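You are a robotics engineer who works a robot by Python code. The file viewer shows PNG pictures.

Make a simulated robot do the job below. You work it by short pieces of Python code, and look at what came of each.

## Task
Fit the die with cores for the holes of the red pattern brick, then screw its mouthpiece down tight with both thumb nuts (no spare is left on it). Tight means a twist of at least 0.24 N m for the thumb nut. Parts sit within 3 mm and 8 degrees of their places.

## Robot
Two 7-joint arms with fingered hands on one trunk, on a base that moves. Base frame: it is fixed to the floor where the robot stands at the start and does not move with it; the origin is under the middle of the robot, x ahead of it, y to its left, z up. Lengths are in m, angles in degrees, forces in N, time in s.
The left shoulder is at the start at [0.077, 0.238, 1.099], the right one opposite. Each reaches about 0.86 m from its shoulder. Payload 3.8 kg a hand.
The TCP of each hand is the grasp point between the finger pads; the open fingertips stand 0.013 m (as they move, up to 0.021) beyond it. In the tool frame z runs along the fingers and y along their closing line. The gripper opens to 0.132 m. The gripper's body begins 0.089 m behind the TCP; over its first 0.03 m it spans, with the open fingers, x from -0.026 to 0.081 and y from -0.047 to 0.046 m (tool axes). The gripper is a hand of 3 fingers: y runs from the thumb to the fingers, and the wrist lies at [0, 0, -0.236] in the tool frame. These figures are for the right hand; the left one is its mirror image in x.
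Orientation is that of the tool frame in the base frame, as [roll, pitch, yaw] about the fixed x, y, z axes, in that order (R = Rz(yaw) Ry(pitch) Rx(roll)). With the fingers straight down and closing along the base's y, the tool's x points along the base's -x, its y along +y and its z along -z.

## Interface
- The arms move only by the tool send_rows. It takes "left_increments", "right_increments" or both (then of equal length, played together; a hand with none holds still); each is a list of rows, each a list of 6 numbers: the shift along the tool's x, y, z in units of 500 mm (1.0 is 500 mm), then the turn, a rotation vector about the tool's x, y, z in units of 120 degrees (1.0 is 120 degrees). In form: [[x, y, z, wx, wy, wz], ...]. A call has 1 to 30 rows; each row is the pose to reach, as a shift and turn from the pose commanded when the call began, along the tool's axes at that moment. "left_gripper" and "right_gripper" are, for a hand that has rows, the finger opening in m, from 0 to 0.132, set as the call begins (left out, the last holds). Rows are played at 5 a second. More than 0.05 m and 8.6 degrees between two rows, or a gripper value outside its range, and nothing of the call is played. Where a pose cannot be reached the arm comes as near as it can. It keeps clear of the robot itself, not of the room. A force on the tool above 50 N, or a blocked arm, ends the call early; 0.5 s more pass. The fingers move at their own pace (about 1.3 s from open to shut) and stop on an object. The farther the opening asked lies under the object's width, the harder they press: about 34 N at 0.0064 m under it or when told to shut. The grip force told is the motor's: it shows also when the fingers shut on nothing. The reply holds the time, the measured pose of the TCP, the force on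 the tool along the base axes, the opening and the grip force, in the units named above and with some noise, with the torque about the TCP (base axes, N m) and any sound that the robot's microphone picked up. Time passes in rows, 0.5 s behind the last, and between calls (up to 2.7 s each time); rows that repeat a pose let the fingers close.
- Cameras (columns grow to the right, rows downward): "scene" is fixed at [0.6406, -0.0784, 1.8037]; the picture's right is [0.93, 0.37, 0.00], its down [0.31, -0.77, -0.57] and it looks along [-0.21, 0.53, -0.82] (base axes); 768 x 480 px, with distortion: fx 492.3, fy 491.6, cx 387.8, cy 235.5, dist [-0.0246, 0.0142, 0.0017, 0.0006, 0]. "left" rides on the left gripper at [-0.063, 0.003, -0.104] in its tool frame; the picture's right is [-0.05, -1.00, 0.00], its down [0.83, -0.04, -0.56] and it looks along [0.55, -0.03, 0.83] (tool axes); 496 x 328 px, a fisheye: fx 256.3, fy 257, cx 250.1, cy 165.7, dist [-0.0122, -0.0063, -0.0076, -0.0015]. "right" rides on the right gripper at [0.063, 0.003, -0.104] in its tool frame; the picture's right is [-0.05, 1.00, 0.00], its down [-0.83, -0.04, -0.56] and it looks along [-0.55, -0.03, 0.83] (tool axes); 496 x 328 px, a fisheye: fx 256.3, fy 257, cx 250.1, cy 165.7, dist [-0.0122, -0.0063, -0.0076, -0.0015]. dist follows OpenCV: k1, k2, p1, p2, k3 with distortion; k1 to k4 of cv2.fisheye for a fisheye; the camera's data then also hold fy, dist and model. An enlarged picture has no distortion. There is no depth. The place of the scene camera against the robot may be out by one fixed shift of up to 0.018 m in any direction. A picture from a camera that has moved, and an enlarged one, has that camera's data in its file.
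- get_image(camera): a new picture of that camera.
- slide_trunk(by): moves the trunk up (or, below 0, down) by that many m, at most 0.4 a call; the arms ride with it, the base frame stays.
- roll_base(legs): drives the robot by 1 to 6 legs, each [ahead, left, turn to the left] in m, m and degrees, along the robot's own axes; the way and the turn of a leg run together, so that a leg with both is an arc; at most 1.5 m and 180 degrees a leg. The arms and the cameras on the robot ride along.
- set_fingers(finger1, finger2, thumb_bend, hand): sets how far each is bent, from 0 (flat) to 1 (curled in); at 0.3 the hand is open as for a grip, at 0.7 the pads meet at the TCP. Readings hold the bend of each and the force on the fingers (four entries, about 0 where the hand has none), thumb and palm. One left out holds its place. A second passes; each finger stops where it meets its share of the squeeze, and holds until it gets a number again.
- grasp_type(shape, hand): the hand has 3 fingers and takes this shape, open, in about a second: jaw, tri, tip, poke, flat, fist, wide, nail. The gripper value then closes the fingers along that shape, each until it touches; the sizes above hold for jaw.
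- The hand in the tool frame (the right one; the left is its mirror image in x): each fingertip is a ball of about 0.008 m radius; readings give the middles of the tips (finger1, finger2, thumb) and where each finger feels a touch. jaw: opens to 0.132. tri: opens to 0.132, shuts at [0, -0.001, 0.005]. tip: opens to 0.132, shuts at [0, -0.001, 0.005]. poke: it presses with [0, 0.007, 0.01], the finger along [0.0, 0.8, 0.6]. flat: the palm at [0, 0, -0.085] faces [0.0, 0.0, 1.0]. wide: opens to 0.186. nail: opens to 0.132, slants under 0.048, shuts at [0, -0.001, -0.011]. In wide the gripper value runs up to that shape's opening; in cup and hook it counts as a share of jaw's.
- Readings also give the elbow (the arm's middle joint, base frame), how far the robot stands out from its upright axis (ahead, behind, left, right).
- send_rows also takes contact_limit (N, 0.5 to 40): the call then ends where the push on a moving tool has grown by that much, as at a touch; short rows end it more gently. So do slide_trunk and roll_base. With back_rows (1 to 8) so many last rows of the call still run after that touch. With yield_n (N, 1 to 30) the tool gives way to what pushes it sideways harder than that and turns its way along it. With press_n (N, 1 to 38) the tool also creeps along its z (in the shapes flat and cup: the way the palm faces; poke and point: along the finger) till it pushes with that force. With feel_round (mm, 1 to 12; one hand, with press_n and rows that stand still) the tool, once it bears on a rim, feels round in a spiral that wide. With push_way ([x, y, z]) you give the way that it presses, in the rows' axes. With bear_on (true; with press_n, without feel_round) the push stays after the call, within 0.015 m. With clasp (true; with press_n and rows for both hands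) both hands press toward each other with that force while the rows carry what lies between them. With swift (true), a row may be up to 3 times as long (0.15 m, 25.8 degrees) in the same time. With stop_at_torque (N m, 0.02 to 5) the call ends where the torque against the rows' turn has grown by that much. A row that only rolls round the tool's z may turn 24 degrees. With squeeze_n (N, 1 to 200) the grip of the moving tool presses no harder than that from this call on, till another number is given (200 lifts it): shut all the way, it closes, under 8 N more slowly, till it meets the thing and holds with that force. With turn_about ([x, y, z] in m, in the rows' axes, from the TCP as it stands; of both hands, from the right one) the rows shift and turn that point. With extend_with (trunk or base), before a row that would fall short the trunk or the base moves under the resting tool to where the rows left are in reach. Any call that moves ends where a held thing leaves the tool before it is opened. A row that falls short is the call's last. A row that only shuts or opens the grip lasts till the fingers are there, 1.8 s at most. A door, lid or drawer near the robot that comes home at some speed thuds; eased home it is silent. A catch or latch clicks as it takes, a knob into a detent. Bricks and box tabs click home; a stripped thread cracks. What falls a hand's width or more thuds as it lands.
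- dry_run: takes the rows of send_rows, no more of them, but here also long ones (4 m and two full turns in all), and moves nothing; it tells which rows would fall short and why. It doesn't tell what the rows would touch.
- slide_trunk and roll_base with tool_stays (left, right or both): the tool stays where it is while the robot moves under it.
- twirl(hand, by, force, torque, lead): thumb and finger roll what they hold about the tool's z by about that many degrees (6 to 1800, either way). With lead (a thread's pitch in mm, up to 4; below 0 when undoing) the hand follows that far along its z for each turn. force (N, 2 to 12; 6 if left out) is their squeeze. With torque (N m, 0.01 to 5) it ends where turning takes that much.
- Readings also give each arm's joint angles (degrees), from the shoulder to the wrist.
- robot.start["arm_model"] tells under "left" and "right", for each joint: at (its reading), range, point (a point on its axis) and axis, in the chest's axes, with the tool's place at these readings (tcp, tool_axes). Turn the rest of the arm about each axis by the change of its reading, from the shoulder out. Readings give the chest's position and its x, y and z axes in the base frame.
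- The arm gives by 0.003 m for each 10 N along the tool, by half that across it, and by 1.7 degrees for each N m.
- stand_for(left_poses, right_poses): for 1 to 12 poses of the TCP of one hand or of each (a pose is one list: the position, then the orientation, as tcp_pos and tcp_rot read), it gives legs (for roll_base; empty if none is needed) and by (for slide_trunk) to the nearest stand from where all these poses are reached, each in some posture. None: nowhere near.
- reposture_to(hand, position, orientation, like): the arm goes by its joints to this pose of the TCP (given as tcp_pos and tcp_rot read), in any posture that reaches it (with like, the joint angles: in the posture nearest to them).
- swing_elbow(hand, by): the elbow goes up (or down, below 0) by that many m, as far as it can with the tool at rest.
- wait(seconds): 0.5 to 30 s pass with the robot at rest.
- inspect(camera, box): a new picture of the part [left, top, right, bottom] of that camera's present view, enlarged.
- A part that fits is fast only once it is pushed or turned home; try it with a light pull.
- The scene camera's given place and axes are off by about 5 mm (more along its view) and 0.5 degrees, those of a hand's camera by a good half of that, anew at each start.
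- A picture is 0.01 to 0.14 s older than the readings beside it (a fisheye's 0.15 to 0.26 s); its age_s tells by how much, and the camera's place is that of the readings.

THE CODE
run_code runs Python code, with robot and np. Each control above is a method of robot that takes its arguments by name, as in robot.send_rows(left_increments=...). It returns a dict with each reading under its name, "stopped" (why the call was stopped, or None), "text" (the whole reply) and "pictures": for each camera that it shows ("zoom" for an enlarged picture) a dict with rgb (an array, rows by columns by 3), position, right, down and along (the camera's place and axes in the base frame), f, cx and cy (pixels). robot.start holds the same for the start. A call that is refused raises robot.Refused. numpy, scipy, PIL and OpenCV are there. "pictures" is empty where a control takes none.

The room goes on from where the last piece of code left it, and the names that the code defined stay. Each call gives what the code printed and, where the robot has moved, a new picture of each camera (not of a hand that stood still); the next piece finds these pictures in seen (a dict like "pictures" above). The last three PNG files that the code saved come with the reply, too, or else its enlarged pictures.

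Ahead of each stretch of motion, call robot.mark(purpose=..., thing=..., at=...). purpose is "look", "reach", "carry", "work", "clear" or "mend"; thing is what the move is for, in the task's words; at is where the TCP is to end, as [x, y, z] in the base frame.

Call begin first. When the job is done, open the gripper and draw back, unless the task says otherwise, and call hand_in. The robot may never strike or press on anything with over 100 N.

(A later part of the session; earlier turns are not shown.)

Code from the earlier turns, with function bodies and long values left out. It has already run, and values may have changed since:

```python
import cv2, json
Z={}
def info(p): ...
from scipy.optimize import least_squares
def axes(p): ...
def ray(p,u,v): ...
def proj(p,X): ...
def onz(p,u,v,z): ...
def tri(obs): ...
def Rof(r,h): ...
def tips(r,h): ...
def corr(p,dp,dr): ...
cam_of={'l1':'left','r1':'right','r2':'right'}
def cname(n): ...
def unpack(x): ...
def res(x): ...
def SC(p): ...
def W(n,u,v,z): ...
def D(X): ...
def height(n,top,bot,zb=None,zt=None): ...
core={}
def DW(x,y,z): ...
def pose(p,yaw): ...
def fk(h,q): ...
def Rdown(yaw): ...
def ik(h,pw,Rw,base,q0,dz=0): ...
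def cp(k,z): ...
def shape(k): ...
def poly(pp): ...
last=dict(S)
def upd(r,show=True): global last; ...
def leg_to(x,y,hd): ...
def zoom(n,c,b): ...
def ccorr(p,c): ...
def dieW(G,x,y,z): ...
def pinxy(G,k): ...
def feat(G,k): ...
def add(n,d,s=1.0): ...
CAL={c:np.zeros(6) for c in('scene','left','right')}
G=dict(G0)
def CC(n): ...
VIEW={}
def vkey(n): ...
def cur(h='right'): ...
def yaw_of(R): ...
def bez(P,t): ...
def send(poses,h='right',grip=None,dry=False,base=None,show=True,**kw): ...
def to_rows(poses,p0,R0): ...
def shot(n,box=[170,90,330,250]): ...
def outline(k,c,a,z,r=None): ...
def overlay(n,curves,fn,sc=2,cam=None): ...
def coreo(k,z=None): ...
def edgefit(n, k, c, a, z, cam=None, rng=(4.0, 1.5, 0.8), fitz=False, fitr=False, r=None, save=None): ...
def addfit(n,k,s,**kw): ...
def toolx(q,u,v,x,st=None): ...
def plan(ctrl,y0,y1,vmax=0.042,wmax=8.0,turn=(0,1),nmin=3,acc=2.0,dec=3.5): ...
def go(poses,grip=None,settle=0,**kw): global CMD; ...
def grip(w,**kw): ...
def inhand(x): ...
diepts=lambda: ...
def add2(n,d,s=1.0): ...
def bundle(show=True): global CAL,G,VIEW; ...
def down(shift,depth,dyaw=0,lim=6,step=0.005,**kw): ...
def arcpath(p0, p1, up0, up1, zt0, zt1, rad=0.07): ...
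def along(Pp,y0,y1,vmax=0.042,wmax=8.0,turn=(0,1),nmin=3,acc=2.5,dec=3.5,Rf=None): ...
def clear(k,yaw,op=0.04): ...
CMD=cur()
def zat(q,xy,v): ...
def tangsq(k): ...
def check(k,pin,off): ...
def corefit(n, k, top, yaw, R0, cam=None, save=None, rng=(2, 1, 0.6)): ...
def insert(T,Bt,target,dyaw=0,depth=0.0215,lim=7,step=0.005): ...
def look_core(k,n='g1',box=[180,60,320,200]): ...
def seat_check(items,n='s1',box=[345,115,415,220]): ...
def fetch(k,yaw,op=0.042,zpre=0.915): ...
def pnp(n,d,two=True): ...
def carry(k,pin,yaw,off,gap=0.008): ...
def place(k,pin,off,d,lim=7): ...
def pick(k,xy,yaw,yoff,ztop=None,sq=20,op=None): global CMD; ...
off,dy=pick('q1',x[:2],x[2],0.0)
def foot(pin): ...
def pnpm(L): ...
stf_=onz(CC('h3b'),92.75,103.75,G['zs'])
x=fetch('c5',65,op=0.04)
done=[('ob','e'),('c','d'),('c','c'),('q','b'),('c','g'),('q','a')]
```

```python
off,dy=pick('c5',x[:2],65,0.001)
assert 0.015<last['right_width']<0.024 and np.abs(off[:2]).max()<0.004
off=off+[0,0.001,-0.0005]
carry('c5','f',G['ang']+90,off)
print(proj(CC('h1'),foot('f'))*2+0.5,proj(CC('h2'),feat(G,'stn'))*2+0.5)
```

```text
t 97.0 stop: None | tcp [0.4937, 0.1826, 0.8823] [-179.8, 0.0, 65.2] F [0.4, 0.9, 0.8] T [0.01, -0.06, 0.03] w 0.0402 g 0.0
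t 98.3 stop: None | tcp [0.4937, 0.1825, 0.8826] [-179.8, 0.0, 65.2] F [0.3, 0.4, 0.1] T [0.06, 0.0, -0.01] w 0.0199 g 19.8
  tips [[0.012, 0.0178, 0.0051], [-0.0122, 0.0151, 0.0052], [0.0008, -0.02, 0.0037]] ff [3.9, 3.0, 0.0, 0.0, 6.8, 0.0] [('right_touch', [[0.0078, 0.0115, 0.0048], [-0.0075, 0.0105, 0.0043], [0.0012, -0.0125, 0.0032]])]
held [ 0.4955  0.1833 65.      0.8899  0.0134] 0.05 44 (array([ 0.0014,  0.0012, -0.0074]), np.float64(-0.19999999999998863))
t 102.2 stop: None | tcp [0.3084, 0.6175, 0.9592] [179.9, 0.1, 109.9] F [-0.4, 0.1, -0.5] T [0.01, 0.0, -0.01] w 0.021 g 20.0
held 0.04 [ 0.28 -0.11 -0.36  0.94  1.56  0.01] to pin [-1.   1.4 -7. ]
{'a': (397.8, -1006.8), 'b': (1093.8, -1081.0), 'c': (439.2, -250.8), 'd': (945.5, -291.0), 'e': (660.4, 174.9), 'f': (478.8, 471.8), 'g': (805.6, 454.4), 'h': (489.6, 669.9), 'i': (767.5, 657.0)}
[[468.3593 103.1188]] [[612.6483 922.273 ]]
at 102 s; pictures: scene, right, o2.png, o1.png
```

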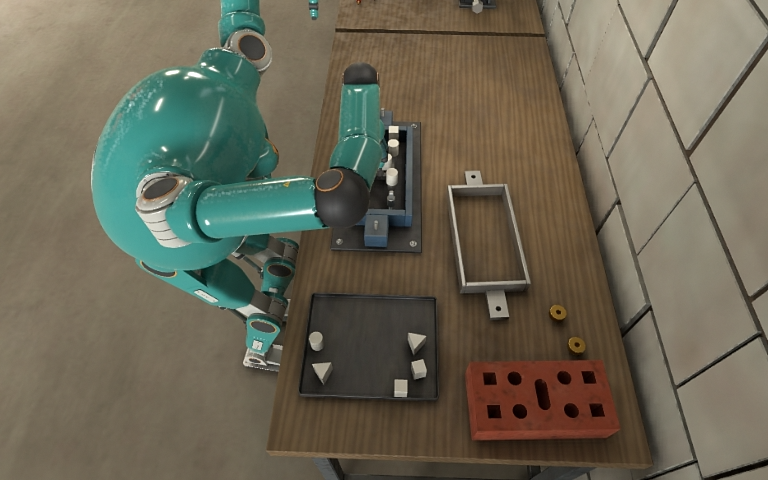

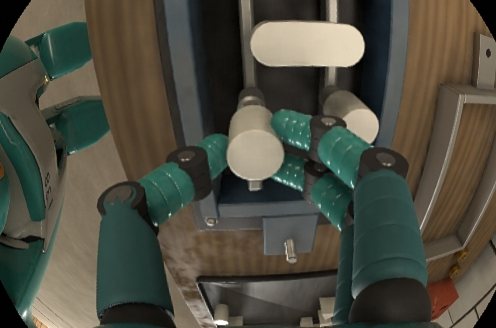

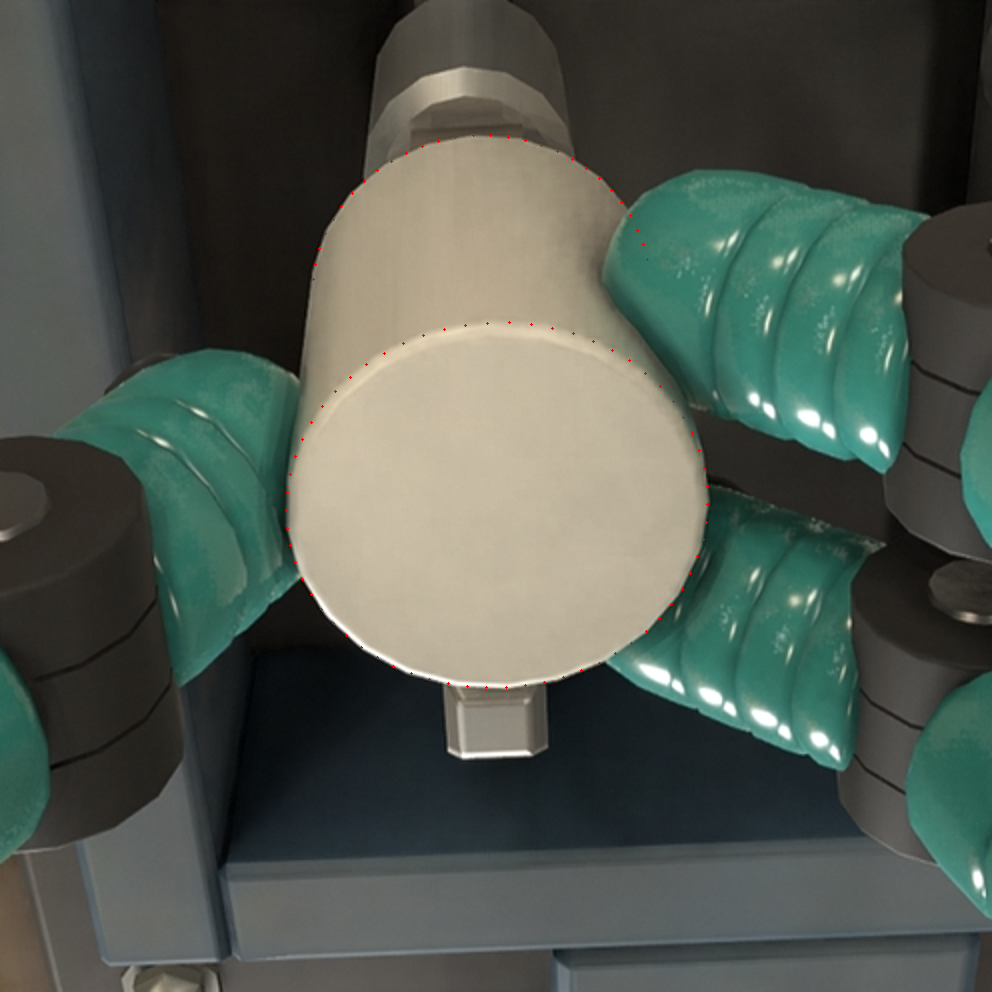

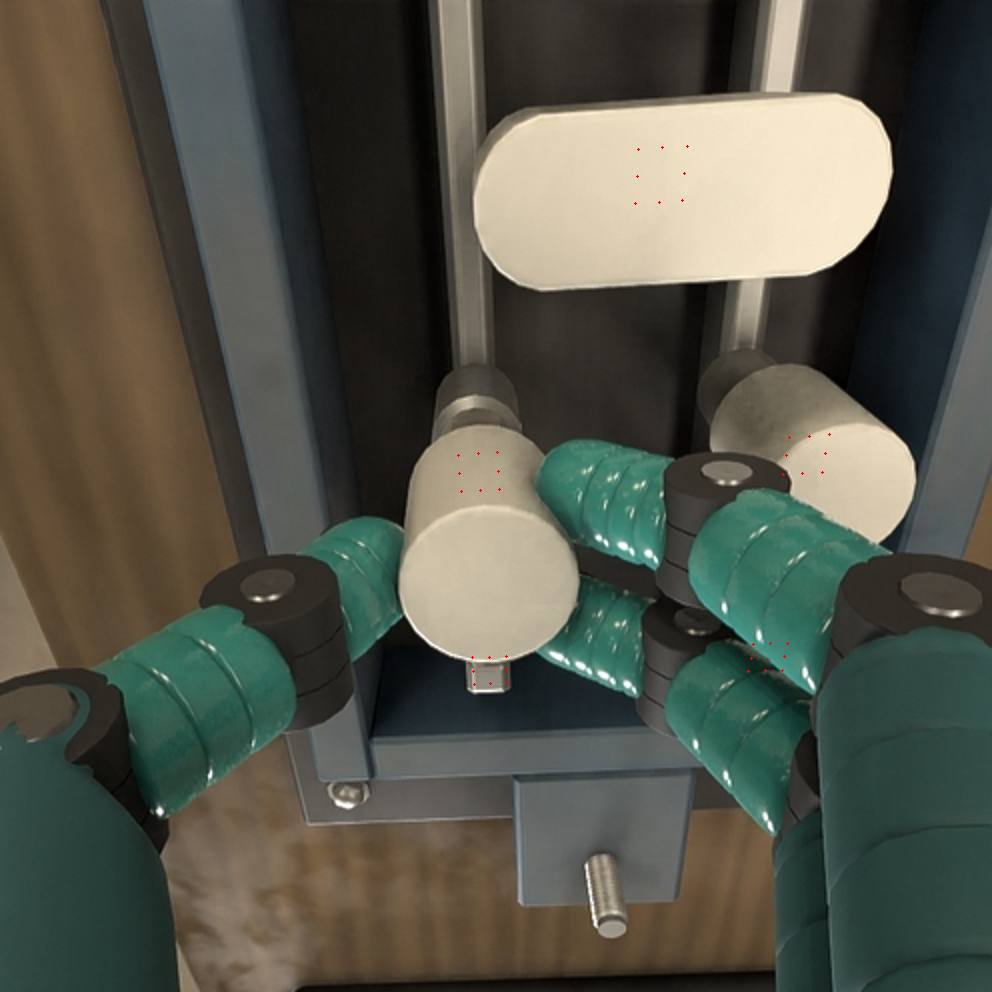

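```python
Z['h2e']=Z['h2']; cam_of['h2e']='right'; add2('h2e',dict(h=(488.5,679),stn=(612,928)),0.8)
pnpm([('h1',foot('f'),(466,119),1.5),('h1',feat(G,'h'),(497,730),1.5),('h2',feat(G,'stn'),(612,928),0.8)])
d=place('c5','f',off,None)
```

```text
view [ 0.13 -1.72  0.58] [0.02 0.03 0.01] res [ 0.   0.8 -0.1 -1.8  0.2  0.9]
  to pin [-0.9  0.2 -5.5] dyaw 0 0.03
t 104.0 stop: None | tcp [0.3084, 0.6169, 0.9324] [178.9, -1.2, 109.9] F [-0.5, -0.3, 1.0] T [0.03, 0.0, 0.01] w 0.0211 g 20.3
  into the tang by 21.2 mm; side error [1. 0.] ff [9.9, 9.0, 0.0, 0.0, 17.1, 0.0]
at 104 s; pictures: scene, right
```

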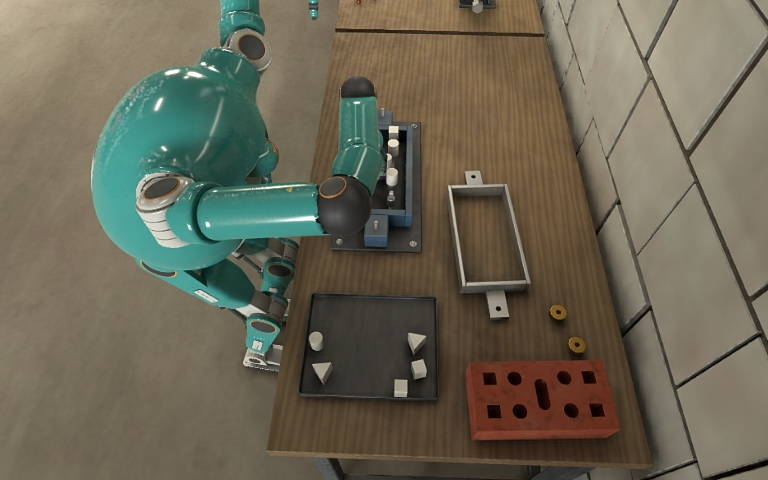

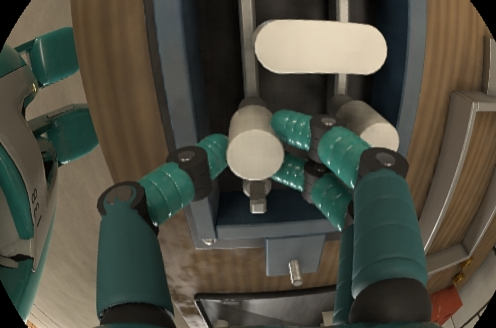

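```python
yw=core['q3'][1]+90
p0,R0=CMD; tg=np.array([*core['q3'][0][:2],0.882])
ps=[CMD]+along(arcpath(p0,tg,0.022,0.003,0.985,0.965),yaw_of(R0),yw,turn=(0.1,0.9))
r=send(ps,dry=True,base=CMD)
b=last['robot x, y, heading']
print(ik('right',tg,Rdown(yw),b,np.array([100,80,-70,100,-80,80,-150.])))
```

```text
18 every row is in reach
right fingertips at the last pose, as now bent (base frame): [[0.588, 0.261, 0.877], [0.6, 0.241, 0.878], [0.567, 0.232, 0.879]]
(array([  95.6522,   84.2796,  -71.8463,   89.3962,  -82.6784,   84.723 , -171.8148]), np.float64(0.0046513858045747316), np.float64(0.18515843694450496), array([0.3477, 0.0573, 1.1419]))
at 104 s; pictures: scene
```

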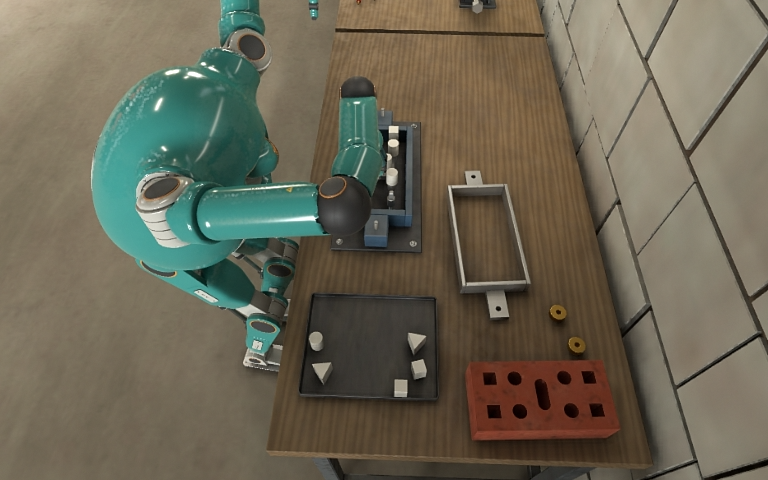

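```python
x=fetch('q3',yw,op=0.035); print(last['right_joint angles'])
done.append(('c','f')); seat_check(done)
```

```text
t 109.0 stop: None | tcp [0.583, 0.2417, 0.9152] [179.9, 0.1, 125.8] F [-0.2, 0.4, -0.2] T [-0.02, 0.0, 0.0] w 0.0337 g 0.0
q3 fit [ 0.5835  0.2428 36.0005  0.8889  0.012 ] 0.01 48 moved [2.3 0.1] in tool (array([0.0007, 0.001 , 0.0263]), np.float64(-89.79947981585208))
[94.8, 84.1, -64.8, 87.9, -83.3, 91.0, -172.5]
 seat e [-0.   0.1] 0.0 0.01 64
 seat d [ 0.5 -0.2] 0.0 0.03 64
 seat c [-0.3  0.4] 0.0 0.03 64
 seat b [0.1 0.3] -0.6 0.03 40
 seat g [ 0.3 -0.2] 0.0 0.05 61
 seat a [-0.4  0.1] 0.5 0.02 39
 seat f [-0.8 -0.5] 0.0 0.04 59
at 109 s; pictures: scene, right, o1.png, o2.png
```

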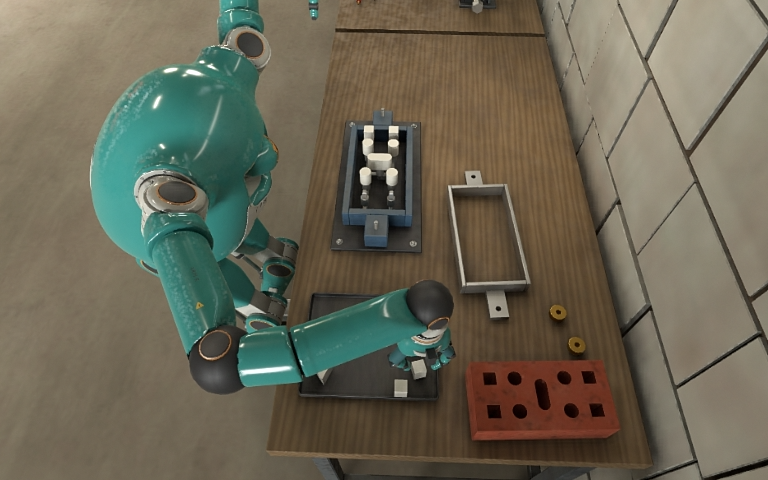

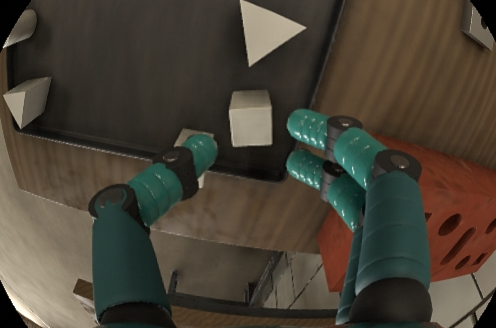

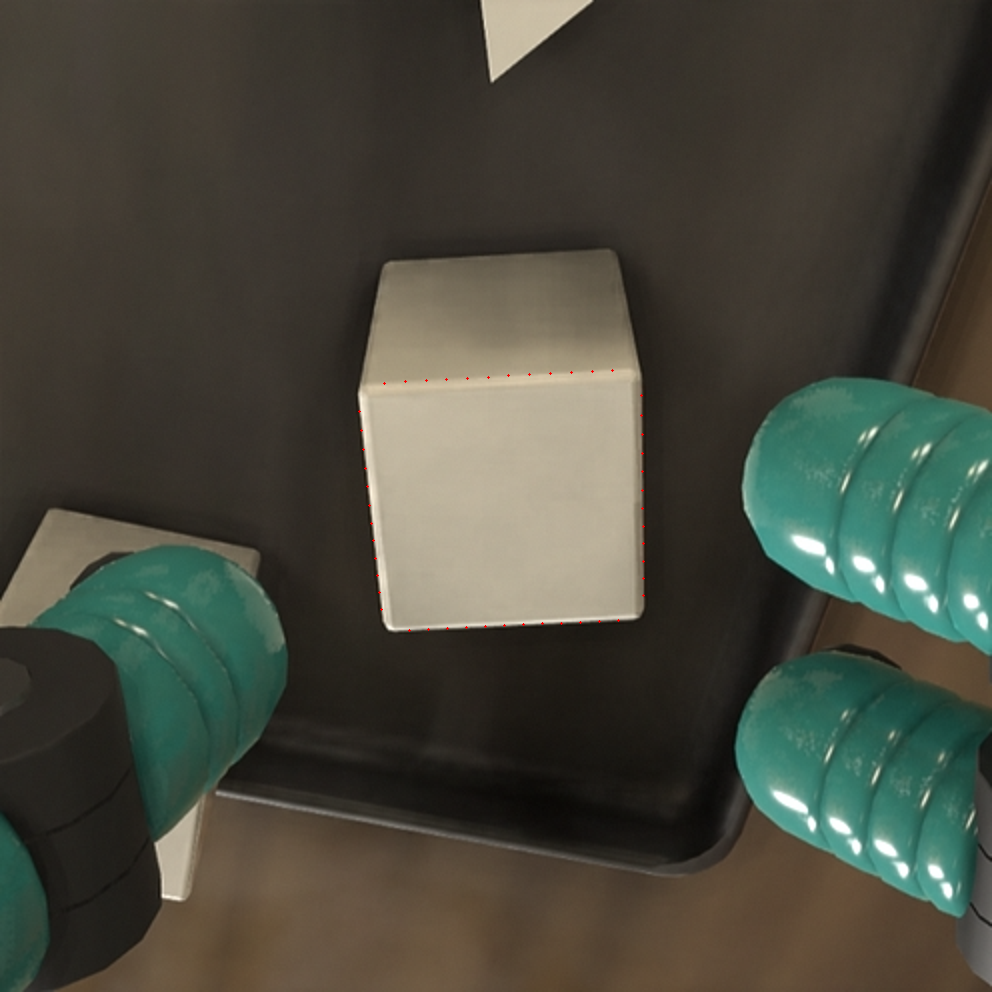

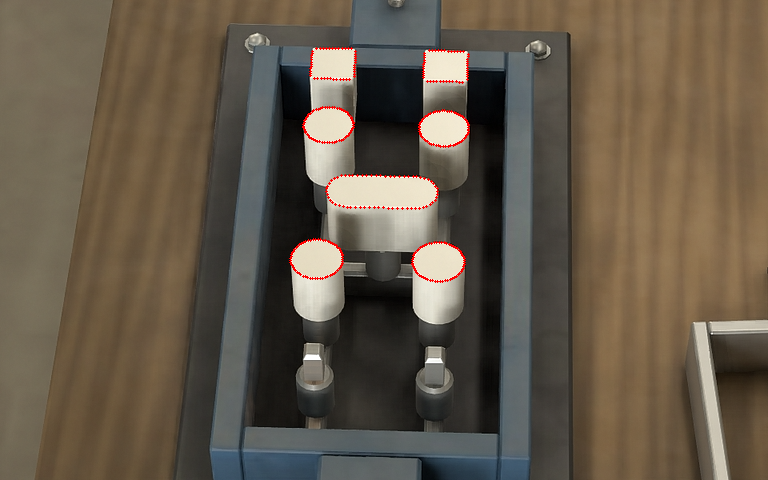

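```python
off,dy=pick('q3',x[:2],125.5,0.0,op=0.038)
assert 0.016<last['right_width']<0.024 and np.abs(off[:2]).max()<0.004 and abs(dy)<8
carry('q3','h',G['ang']+90-dy,off)
print(proj(CC('h1'),foot('h'))*2+0.5,proj(CC('h2'),feat(G,'stn'))*2+0.5)
```

```text
t 110.4 stop: None | tcp [0.5825, 0.243, 0.8819] [-180.0, 0.2, 125.3] F [-0.2, 0.1, -0.2] T [0.01, 0.0, -0.01] w 0.0367 g 0.1
t 111.7 stop: None | tcp [0.5824, 0.2429, 0.8819] [179.9, 0.1, 125.3] F [-0.3, 0.1, -0.5] T [0.01, 0.04, -0.01] w 0.0194 g 20.1
  tips [[0.0123, 0.0169, 0.0052], [-0.012, 0.0176, 0.0055], [-0.0003, -0.0174, 0.0033]] ff [8.9, 9.4, 0.1, 0.0, 18.1, 0.0] [('right_touch', [[0.0118, 0.0118, 0.0046], [-0.0125, 0.0122, 0.0054], [0.001, -0.0119, 0.0042]])]
held [  0.584    0.2424 126.0592   0.889    0.012 ] 0.03 34 (array([-0.0014,  0.001 , -0.0071]), np.float64(0.7591908875576792))
t 115.4 stop: None | tcp [0.3221, 0.5757, 0.9617] [-179.8, -0.2, 109.4] F [-0.5, 0.2, 0.3] T [0.0, 0.01, -0.01] w 0.0195 g 20.2
held 0.04 [-1.02  1.   -0.56  0.96 -0.62  0.39] to pin [ 3.4 -0.8 -8.5]
{'a': (346.0, -2346.8), 'b': (1384.1, -2557.0), 'c': (421.6, -901.2), 'd': (1089.7, -986.4), 'e': (701.2, -218.6), 'f': (480.1, 218.2), 'g': (869.0, 191.1), 'h': (494.3, 489.7), 'i': (816.4, 471.7)}
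[[503.2869 144.7434]] [[633.7893 814.6114]]
at 115 s; pictures: scene, right, o2.png, o1.png
```

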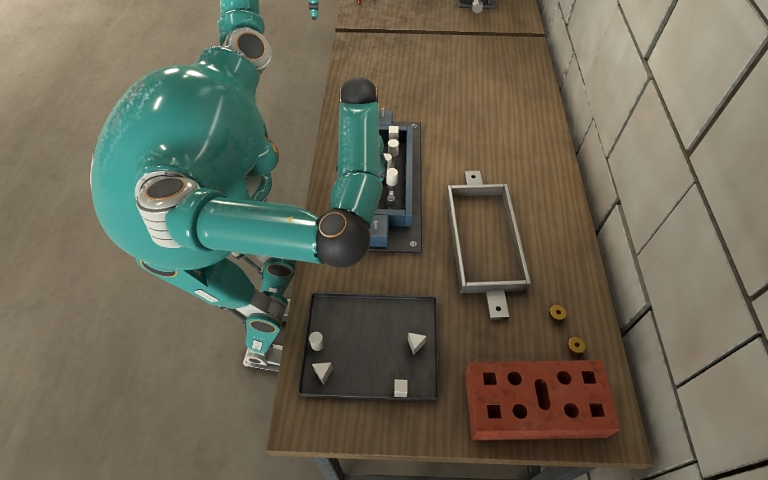

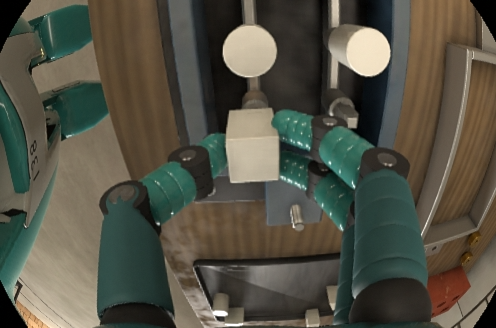

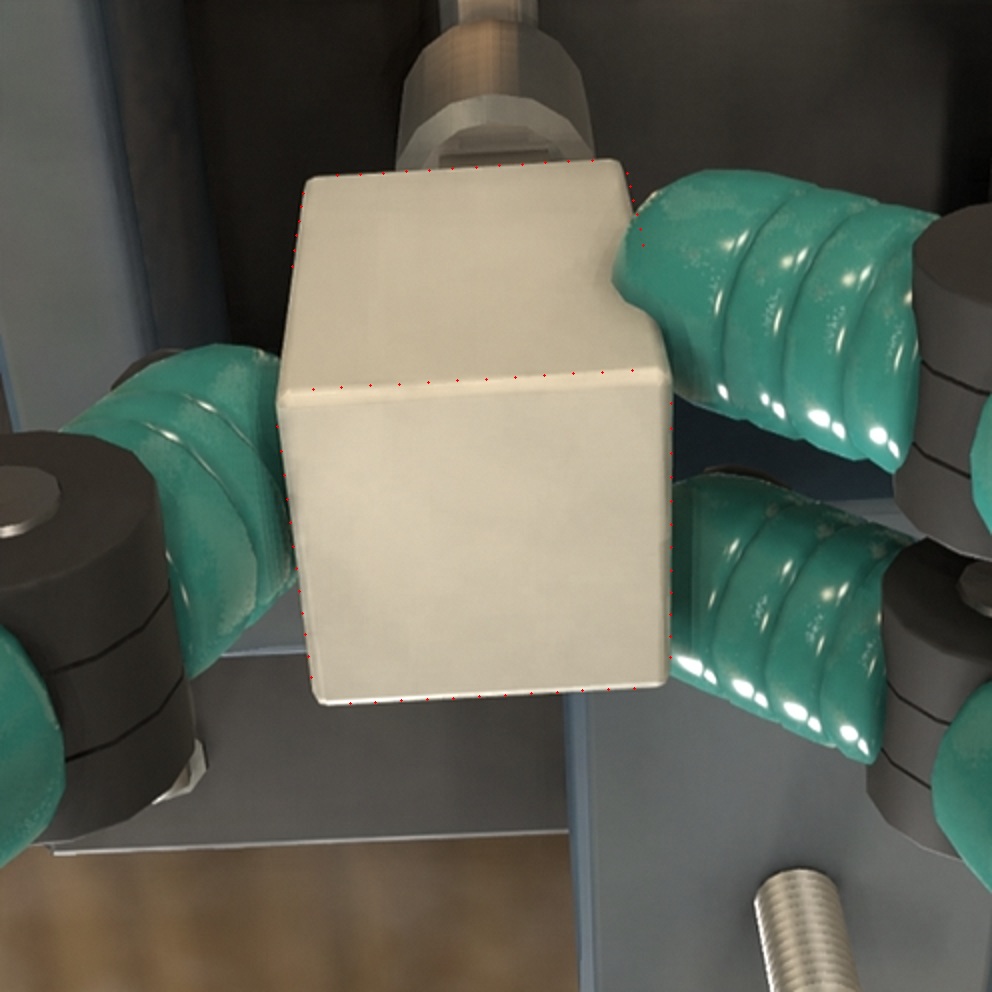

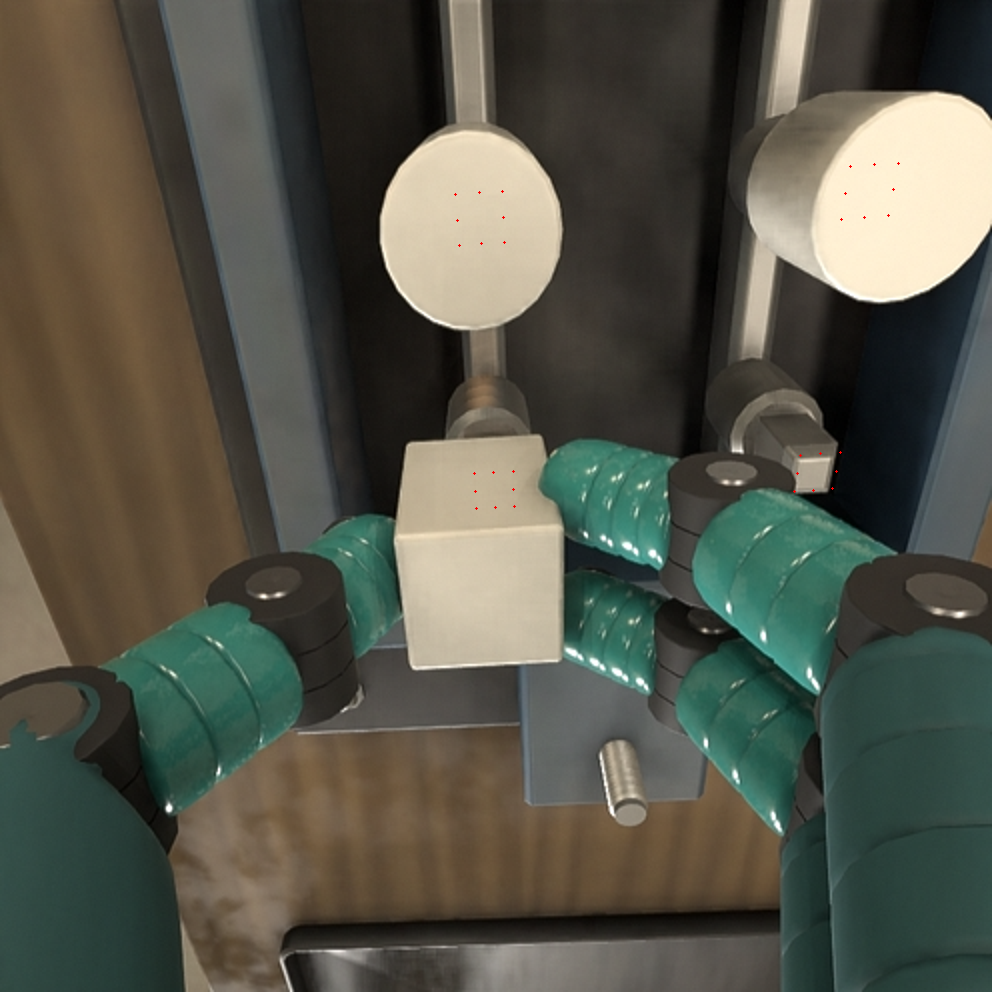

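```python
Z['h2f']=Z['h2']; cam_of['h2f']='right'; add2('h2f',dict(i=(811.5,474),stn=(630,813)),0.8)
pnpm([('h1',foot('h'),(494,152),1.5),('h2',feat(G,'i'),(811.5,474),0.7),('h2',feat(G,'stn'),(630,813),1.2)])
d=place('q3','h',off,None)
```

```text
view [ 0.62 -0.38 -0.64] [-0.01  0.03  0.03] res [ 0.3 -0.6 -0.3  0.1  0.2  0.9]
  to pin [ 2.9 -1.6 -8.9] dyaw 0.2 0.04
t 117.2 stop: None | tcp [0.326, 0.5744, 0.9317] [179.2, 0.2, 109.5] F [-0.3, -1.0, 1.0] T [0.01, 0.0, 0.02] w 0.0194 g 20.4
  into the tang by 21.1 mm; side error [1.5 0.2] ff [8.7, 10.1, 0.0, 0.0, 19.0, 0.1]
at 117 s; pictures: scene, right
```

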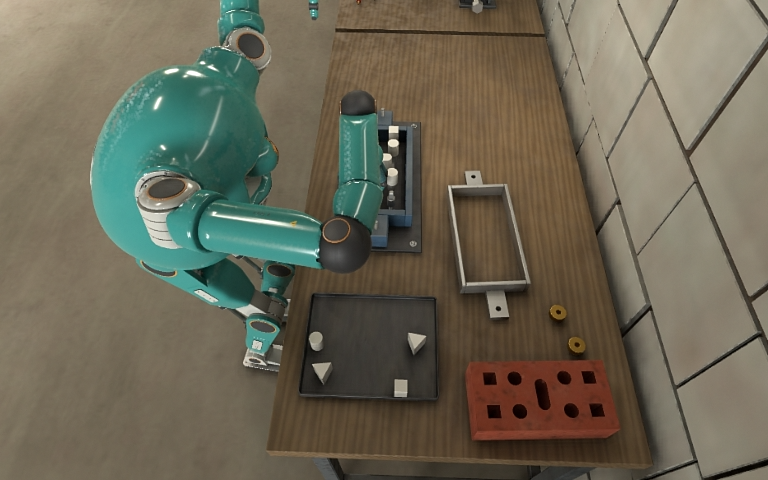

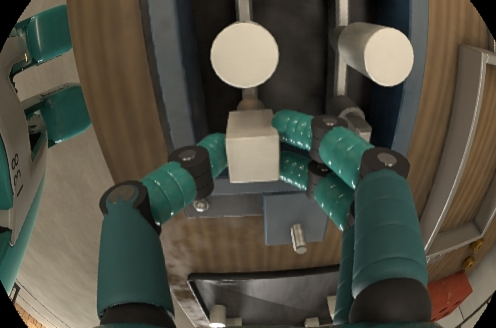

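```python
x=fetch('q4',core['q4'][1]+90,op=0.039); print(last['right_joint angles'])
done.append(('q','h')); seat_check(done)
```

```text
t 121.9 stop: None | tcp [0.5621, 0.1957, 0.9153] [-179.9, 0.0, 109.6] F [-0.3, 0.5, -0.4] T [0.02, -0.02, 0.01] w 0.0386 g 0.1
q4 fit [ 0.5622  0.1938 19.7251  0.8886  0.012 ] 0.02 48 moved [-0.2 -1.2] in tool (array([-0.0018, -0.0005,  0.0267]), np.float64(-89.87492108973188))
[90.7, 91.9, -62.8, 92.1, -80.9, 89.6, -159.9]
 seat e [-0.   0.1] 0.0 0.01 64
 seat d [ 0.5 -0.2] 0.0 0.03 64
 seat c [-0.3  0.4] 0.0 0.03 64
 seat b [0.1 0.3] -0.6 0.02 41
 seat g [ 0.3 -0.2] 0.0 0.03 61
 seat a [-0.4  0.1] 0.5 0.02 39
 seat f [-0.9 -0.4] 0.0 0.03 63
 seat h [-0.3 -0.2] -0.5 0.03 43
at 122 s; pictures: scene, right, o1.png, o2.png
```

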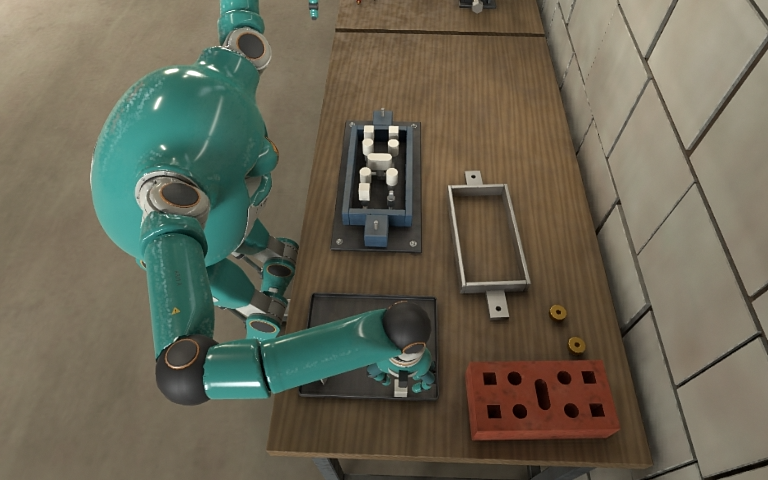

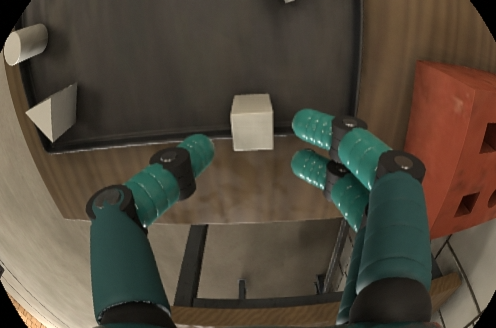

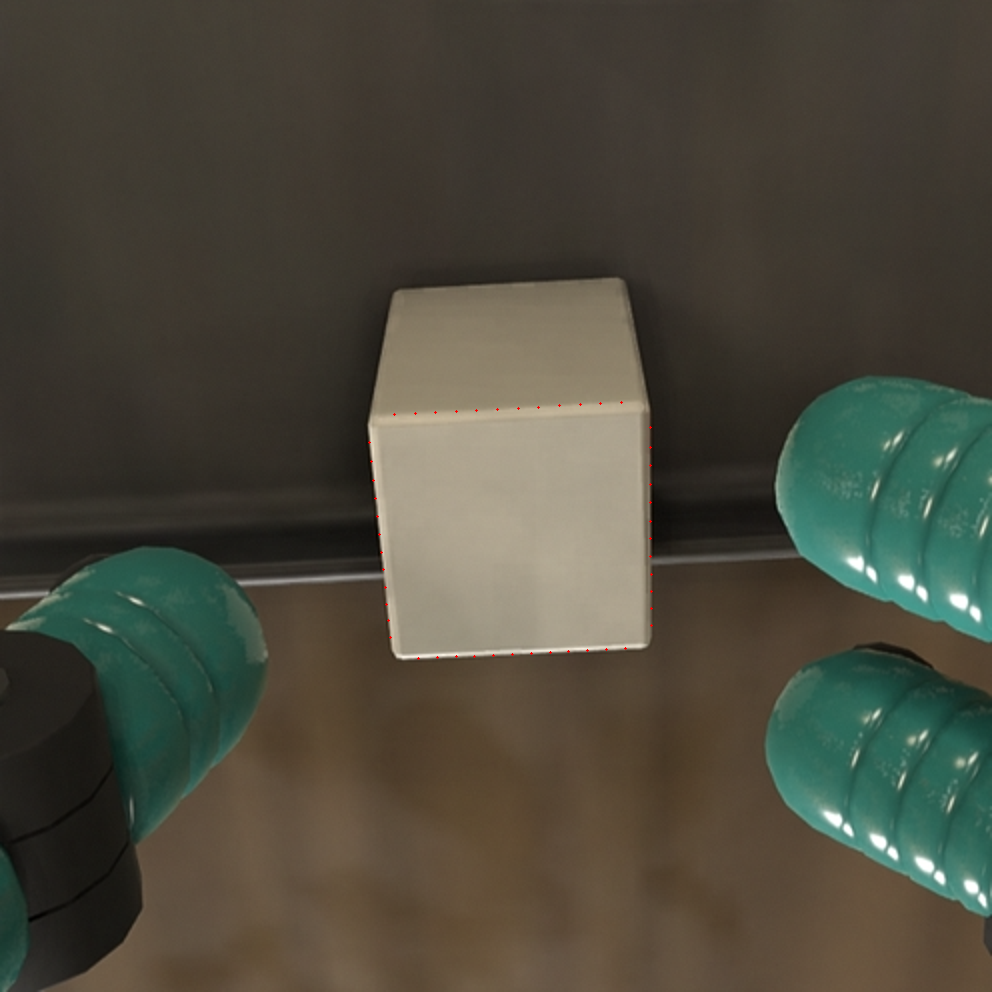

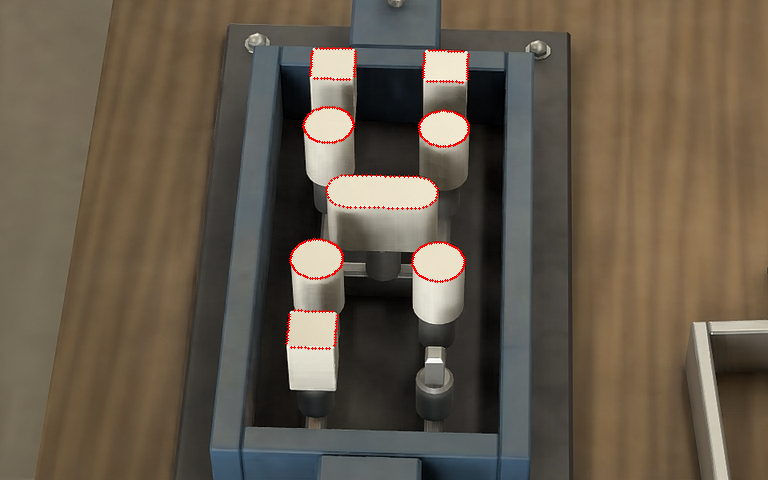

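```python
off,dy=pick('q4',x[:2],x[2]+90,0.0)
assert 0.016<last['right_width']<0.024 and np.abs(off[:2]).max()<0.004 and abs(dy)<8
carry('q4','i',G['ang']+90-dy,off)
print(proj(CC('h1'),foot('i'))*2+0.5,proj(CC('h2'),feat(G,'stn'))*2+0.5)
```

```text
t 123.2 stop: None | tcp [0.5618, 0.1935, 0.8817] [-179.9, 0.0, 109.6] F [1.1, 0.8, 0.2] T [-0.04, 0.02, 0.05] w 0.0386 g 0.2
t 124.7 stop: None | tcp [0.5619, 0.1934, 0.8815] [-179.9, 0.0, 109.6] F [0.3, 0.2, -0.2] T [-0.03, 0.01, 0.0] w 0.0198 g 20.6
  tips [[0.0115, 0.0168, 0.0038], [-0.0128, 0.0172, 0.0051], [-0.0006, -0.0185, 0.0036]] ff [9.1, 9.1, 0.0, 0.1, 18.1, 0.1] [('right_touch', [[0.0122, 0.0115, 0.0046], [-0.0108, 0.0127, 0.0055], [-0.0004, -0.012, 0.004]])]
held [  0.5629   0.1936 109.002    0.8882   0.012 ] 0.06 41 (array([-0.0002,  0.001 , -0.0067]), np.float64(-0.5980151594871472))
t 128.4 stop: None | tcp [0.3815, 0.5959, 0.9613] [179.8, -0.1, 110.8] F [0.5, -0.1, 0.0] T [-0.01, 0.0, 0.0] w 0.0199 g 19.5
held 0.02 [ 0.07 -0.16  2.07  0.4  -0.08 -0.62] to pin [  0.9   0.3 -10.3]
{'a': (-577.2, -2261.6), 'b': (384.3, -2373.9), 'c': (-199.2, -870.7), 'd': (435.1, -919.3), 'e': (222.1, -197.2), 'f': (98.1, 223.2), 'g': (474.3, 206.1), 'h': (170.8, 490.7), 'i': (483.8, 478.8)}
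[[480.6182 121.6106]] [[374.7453 813.2836]]
at 128 s; pictures: scene, right, o2.png, o1.png
```

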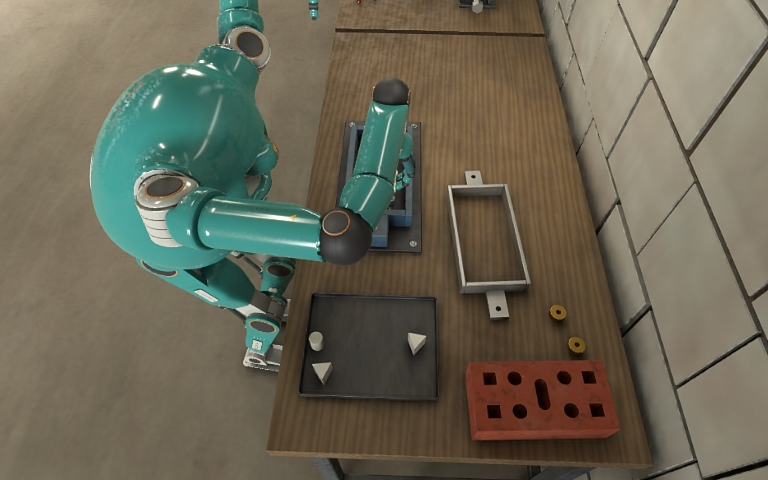

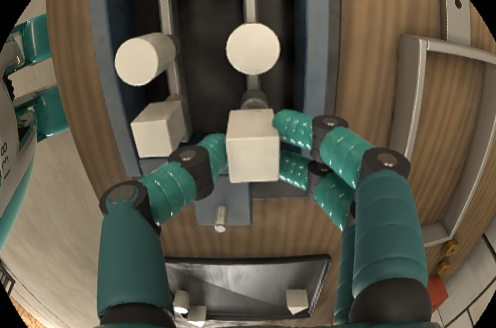

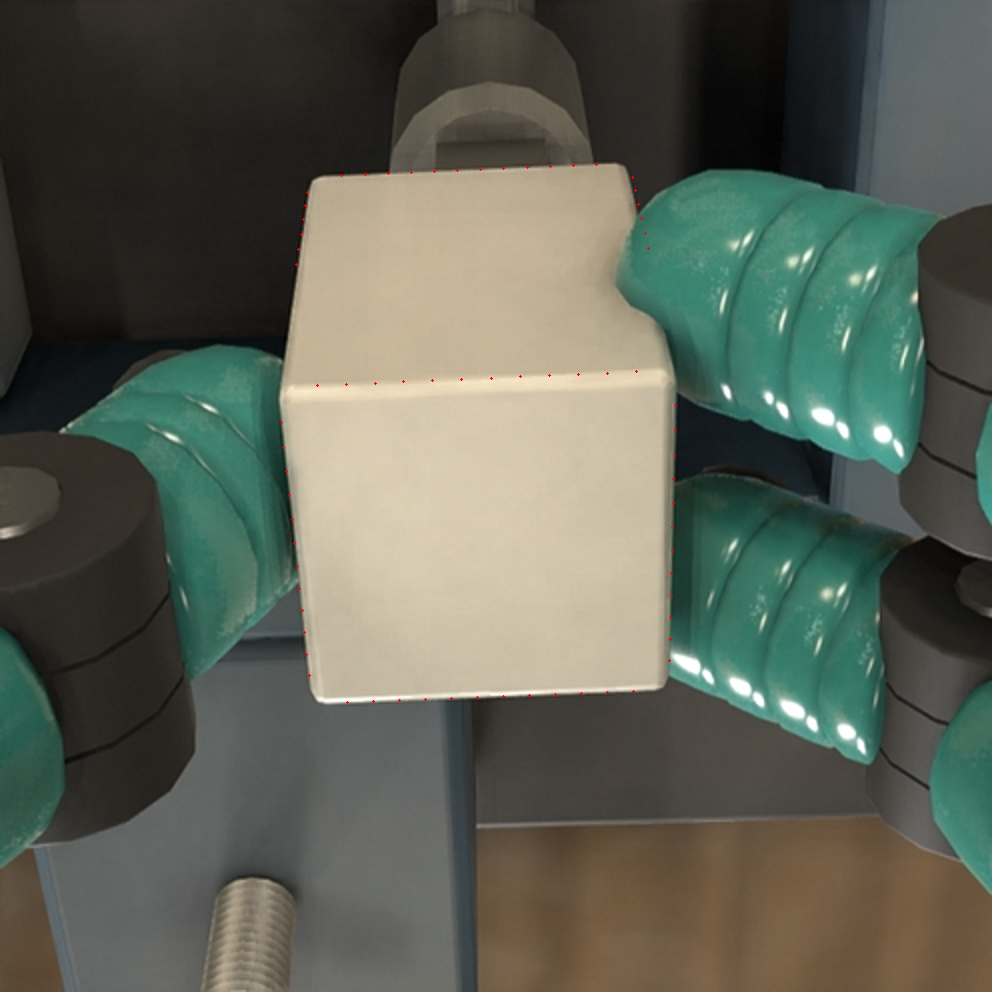

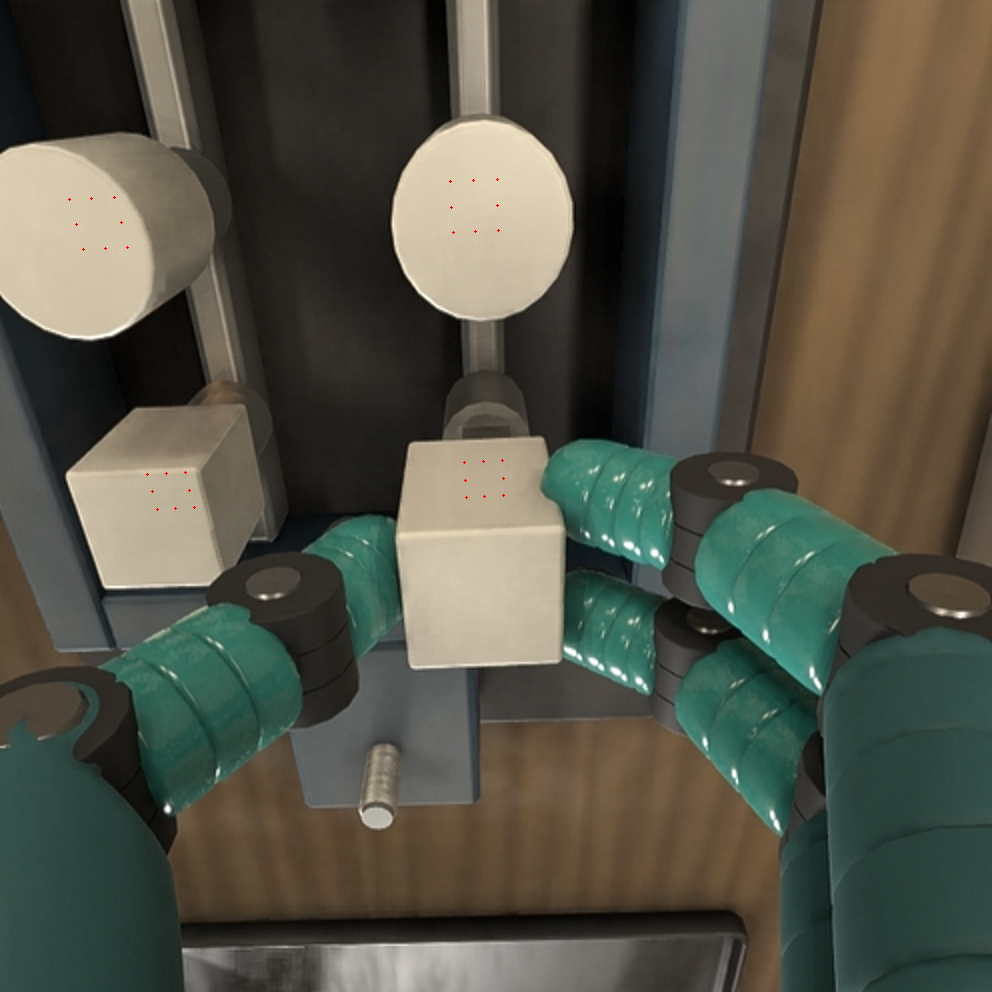

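```python
Z['h2g']=Z['h2']; cam_of['h2g']='right'
pnpm([('h1',foot('i'),(490.5,142),1.5),('h2',feat(G,'stn'),(377,817.5),1.2),('h2',dieW(G,0.0311,-0.0482,0.9397),(483,219),1.5)])
p0,R0=cur(); T,Bt,yw,m,y=corefit('h1','q',p0+R0@off,yaw_of(R0),R0,rng=(3.5,2,1,0.6))
cpos=CC('h1')['position']; camtool=R0.T@(ccorr(Z['h1'],CAL['right'])['position']-p0)
want=off[2]-camtool[2]; have=(R0.T@(T-cpos))[2]; s_=want/have; print(want,have)
T2=cpos+(T-cpos)*s_; B2=Bt+(Bt-cpos)/(R0.T@(Bt-cpos))[2]*(want-have)
print((feat(G,'i')-Bt)*1000,(feat(G,'i')-B2)*1000)
d=insert(T2,B2,feat(G,'i'),(G['ang']-yw+45)%90-45)
```

```text
view [-0.74 -1.1   0.74] [ 0.11 -0.03 -0.04] res [-0.2 -2.2  0.2  1.  -0.1  2.5]
0.10174097819367411 0.09980927725089002
[ 1.9279 -0.1902 -8.9733] [ 1.6309  0.6771 -7.0399]
t 130.2 stop: None | tcp [0.383, 0.595, 0.9338] [179.5, 0.7, 110.2] F [1.7, -2.5, 0.4] T [-0.04, -0.05, 0.03] w 0.0198 g 20.4
  into the tang by 20.5 mm; side error [ 0.2 -1.8] ff [8.9, 10.0, 0.0, 0.1, 17.8, 0.0]
at 130 s; pictures: scene, right
```

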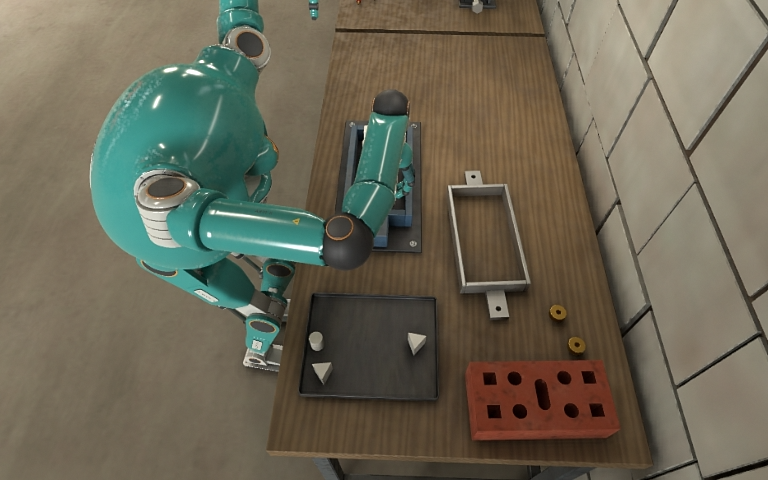

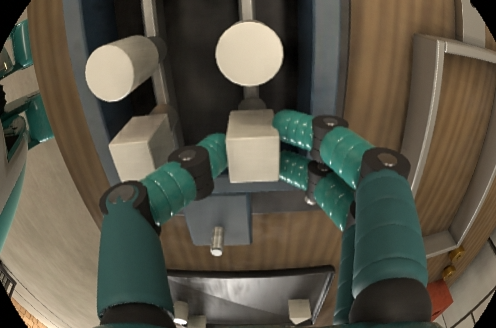

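```python
bundle(show=False); print({k:round(float(v),4) for k,v in G.items() if k[0] not in 'qco' or k in('cx','cy')}); print(CAL)
def height(n,top,bot,zb=None,zt=None):
    q=CC(n)
    if zt is not None:
        X=onz(q,*top,zt); f=lambda z: proj(q,[X[0],X[1],z[0]])[0]-bot
    else:
        X=onz(q,*bot,zb); f=lambda z: proj(q,[X[0],X[1],z[0]])[0]-top
    s=least_squares(f,[0.87]); return s.x[0],X,np.round(s.fun,1)
print('table',height('d2',(120,444),(121,453),zt=G['zp']))
print('frame corner tri',tri([(CC('e5'),51,49),(CC('f1'),75,198)]),tri([(CC('e5'),37.5,118),(CC('f1'),59,283)]))
ZT=0.852
print('frame h',height('f2',(694,116),(660,182),zb=ZT),height('f2',(99,137),(82,203),zb=ZT))
print('tab',height('f2',(507,409),(500,430),zb=ZT),height('f2',(345,414),(337,435),zb=ZT))
print('nut',height('nu',(338,165),(325,186),zb=ZT),height('nu',(467,422),(449,443),zb=ZT))
zoom('f1n','scene',[440,165,520,215]); zoom('f2n','scene',[455,270,535,325]); zoom('nun','scene',[535,298,600,360])
for a,b in(('f1','f1n'),('f2','f2n'),('nu','nun')):
    print(a,cv2.phaseCorrelate(np.array(Z[a]['rgb']).mean(2),np.array(Z[b]['rgb']).mean(2)))
```

```text
{'cx': 0.3357, 'cy': 0.668, 'ang': 18.6736, 'px': 0.0318, 'py1': 0.048, 'py2': 0.0962, 'zt': 0.9242, 'sy': 0.1877, 'zs': 0.9259, 'wx': 0.0822, 'wy': 0.149, 'zw': 0.901, 'kx': 0.0872, 'ky': 0.1991, 'zk': 0.8589, 'plx': 0.1062, 'ply': 0.2178, 'zp': 0.855, 'bx': 0.0261, 'by': 0.2092, 'zc': 0.8908}
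{'scene': array([ 0.0034,  0.0097, -0.039 , -0.0081,  0.0061,  0.0221]), 'left': array([ 0.01  , -0.0003, -0.0045,  0.005 , -0.007 ,  0.0254]), 'right': array([ 0.0084,  0.0064, -0.0213,  0.0567, -0.0319,  0.0163])}
table (np.float64(0.8482159439229988), array([0.3038, 0.4275, 0.855 ]), array([ 0.7, -0.1]))
frame corner tri (array([0.5106, 0.6869, 0.88  ]), [np.float64(0.2), np.float64(0.2)]) (array([0.5101, 0.6852, 0.8466]), [np.float64(0.4), np.float64(0.4)])
frame h (np.float64(0.8877710303103509), array([0.7583, 0.479 , 0.852 ]), array([-1.4, -0.7])) (np.float64(0.8876848095141516), array([0.6215, 0.4218, 0.852 ]), array([-0.5, -0.1]))
tab (np.float64(0.8637883828470824), array([0.7354, 0.3972, 0.852 ]), array([2.5, 1.2])) (np.float64(0.8643894294294504), array([0.698 , 0.3819, 0.852 ]), array([0.4, 0.1]))
nut (np.float64(0.8656624550294333), array([0.8405, 0.4294, 0.852 ]), array([1.1, 0.8])) (np.float64(0.8675095606552994), array([0.8839, 0.3666, 0.852 ]), array([0.3, 0.3]))
f1 ((0.0024742431670006226, -0.0008286917525879289), 0.940870009116539)
f2 ((0.007673861080093047, 0.01794854459657813), 0.9368000145288563)
nu ((-0.0009275634911887209, 0.0034289005545247164), 0.9332722995687684)
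at 130 s; pictures: 188_zoom.png, 189_zoom.png, 190_zoom.png
```

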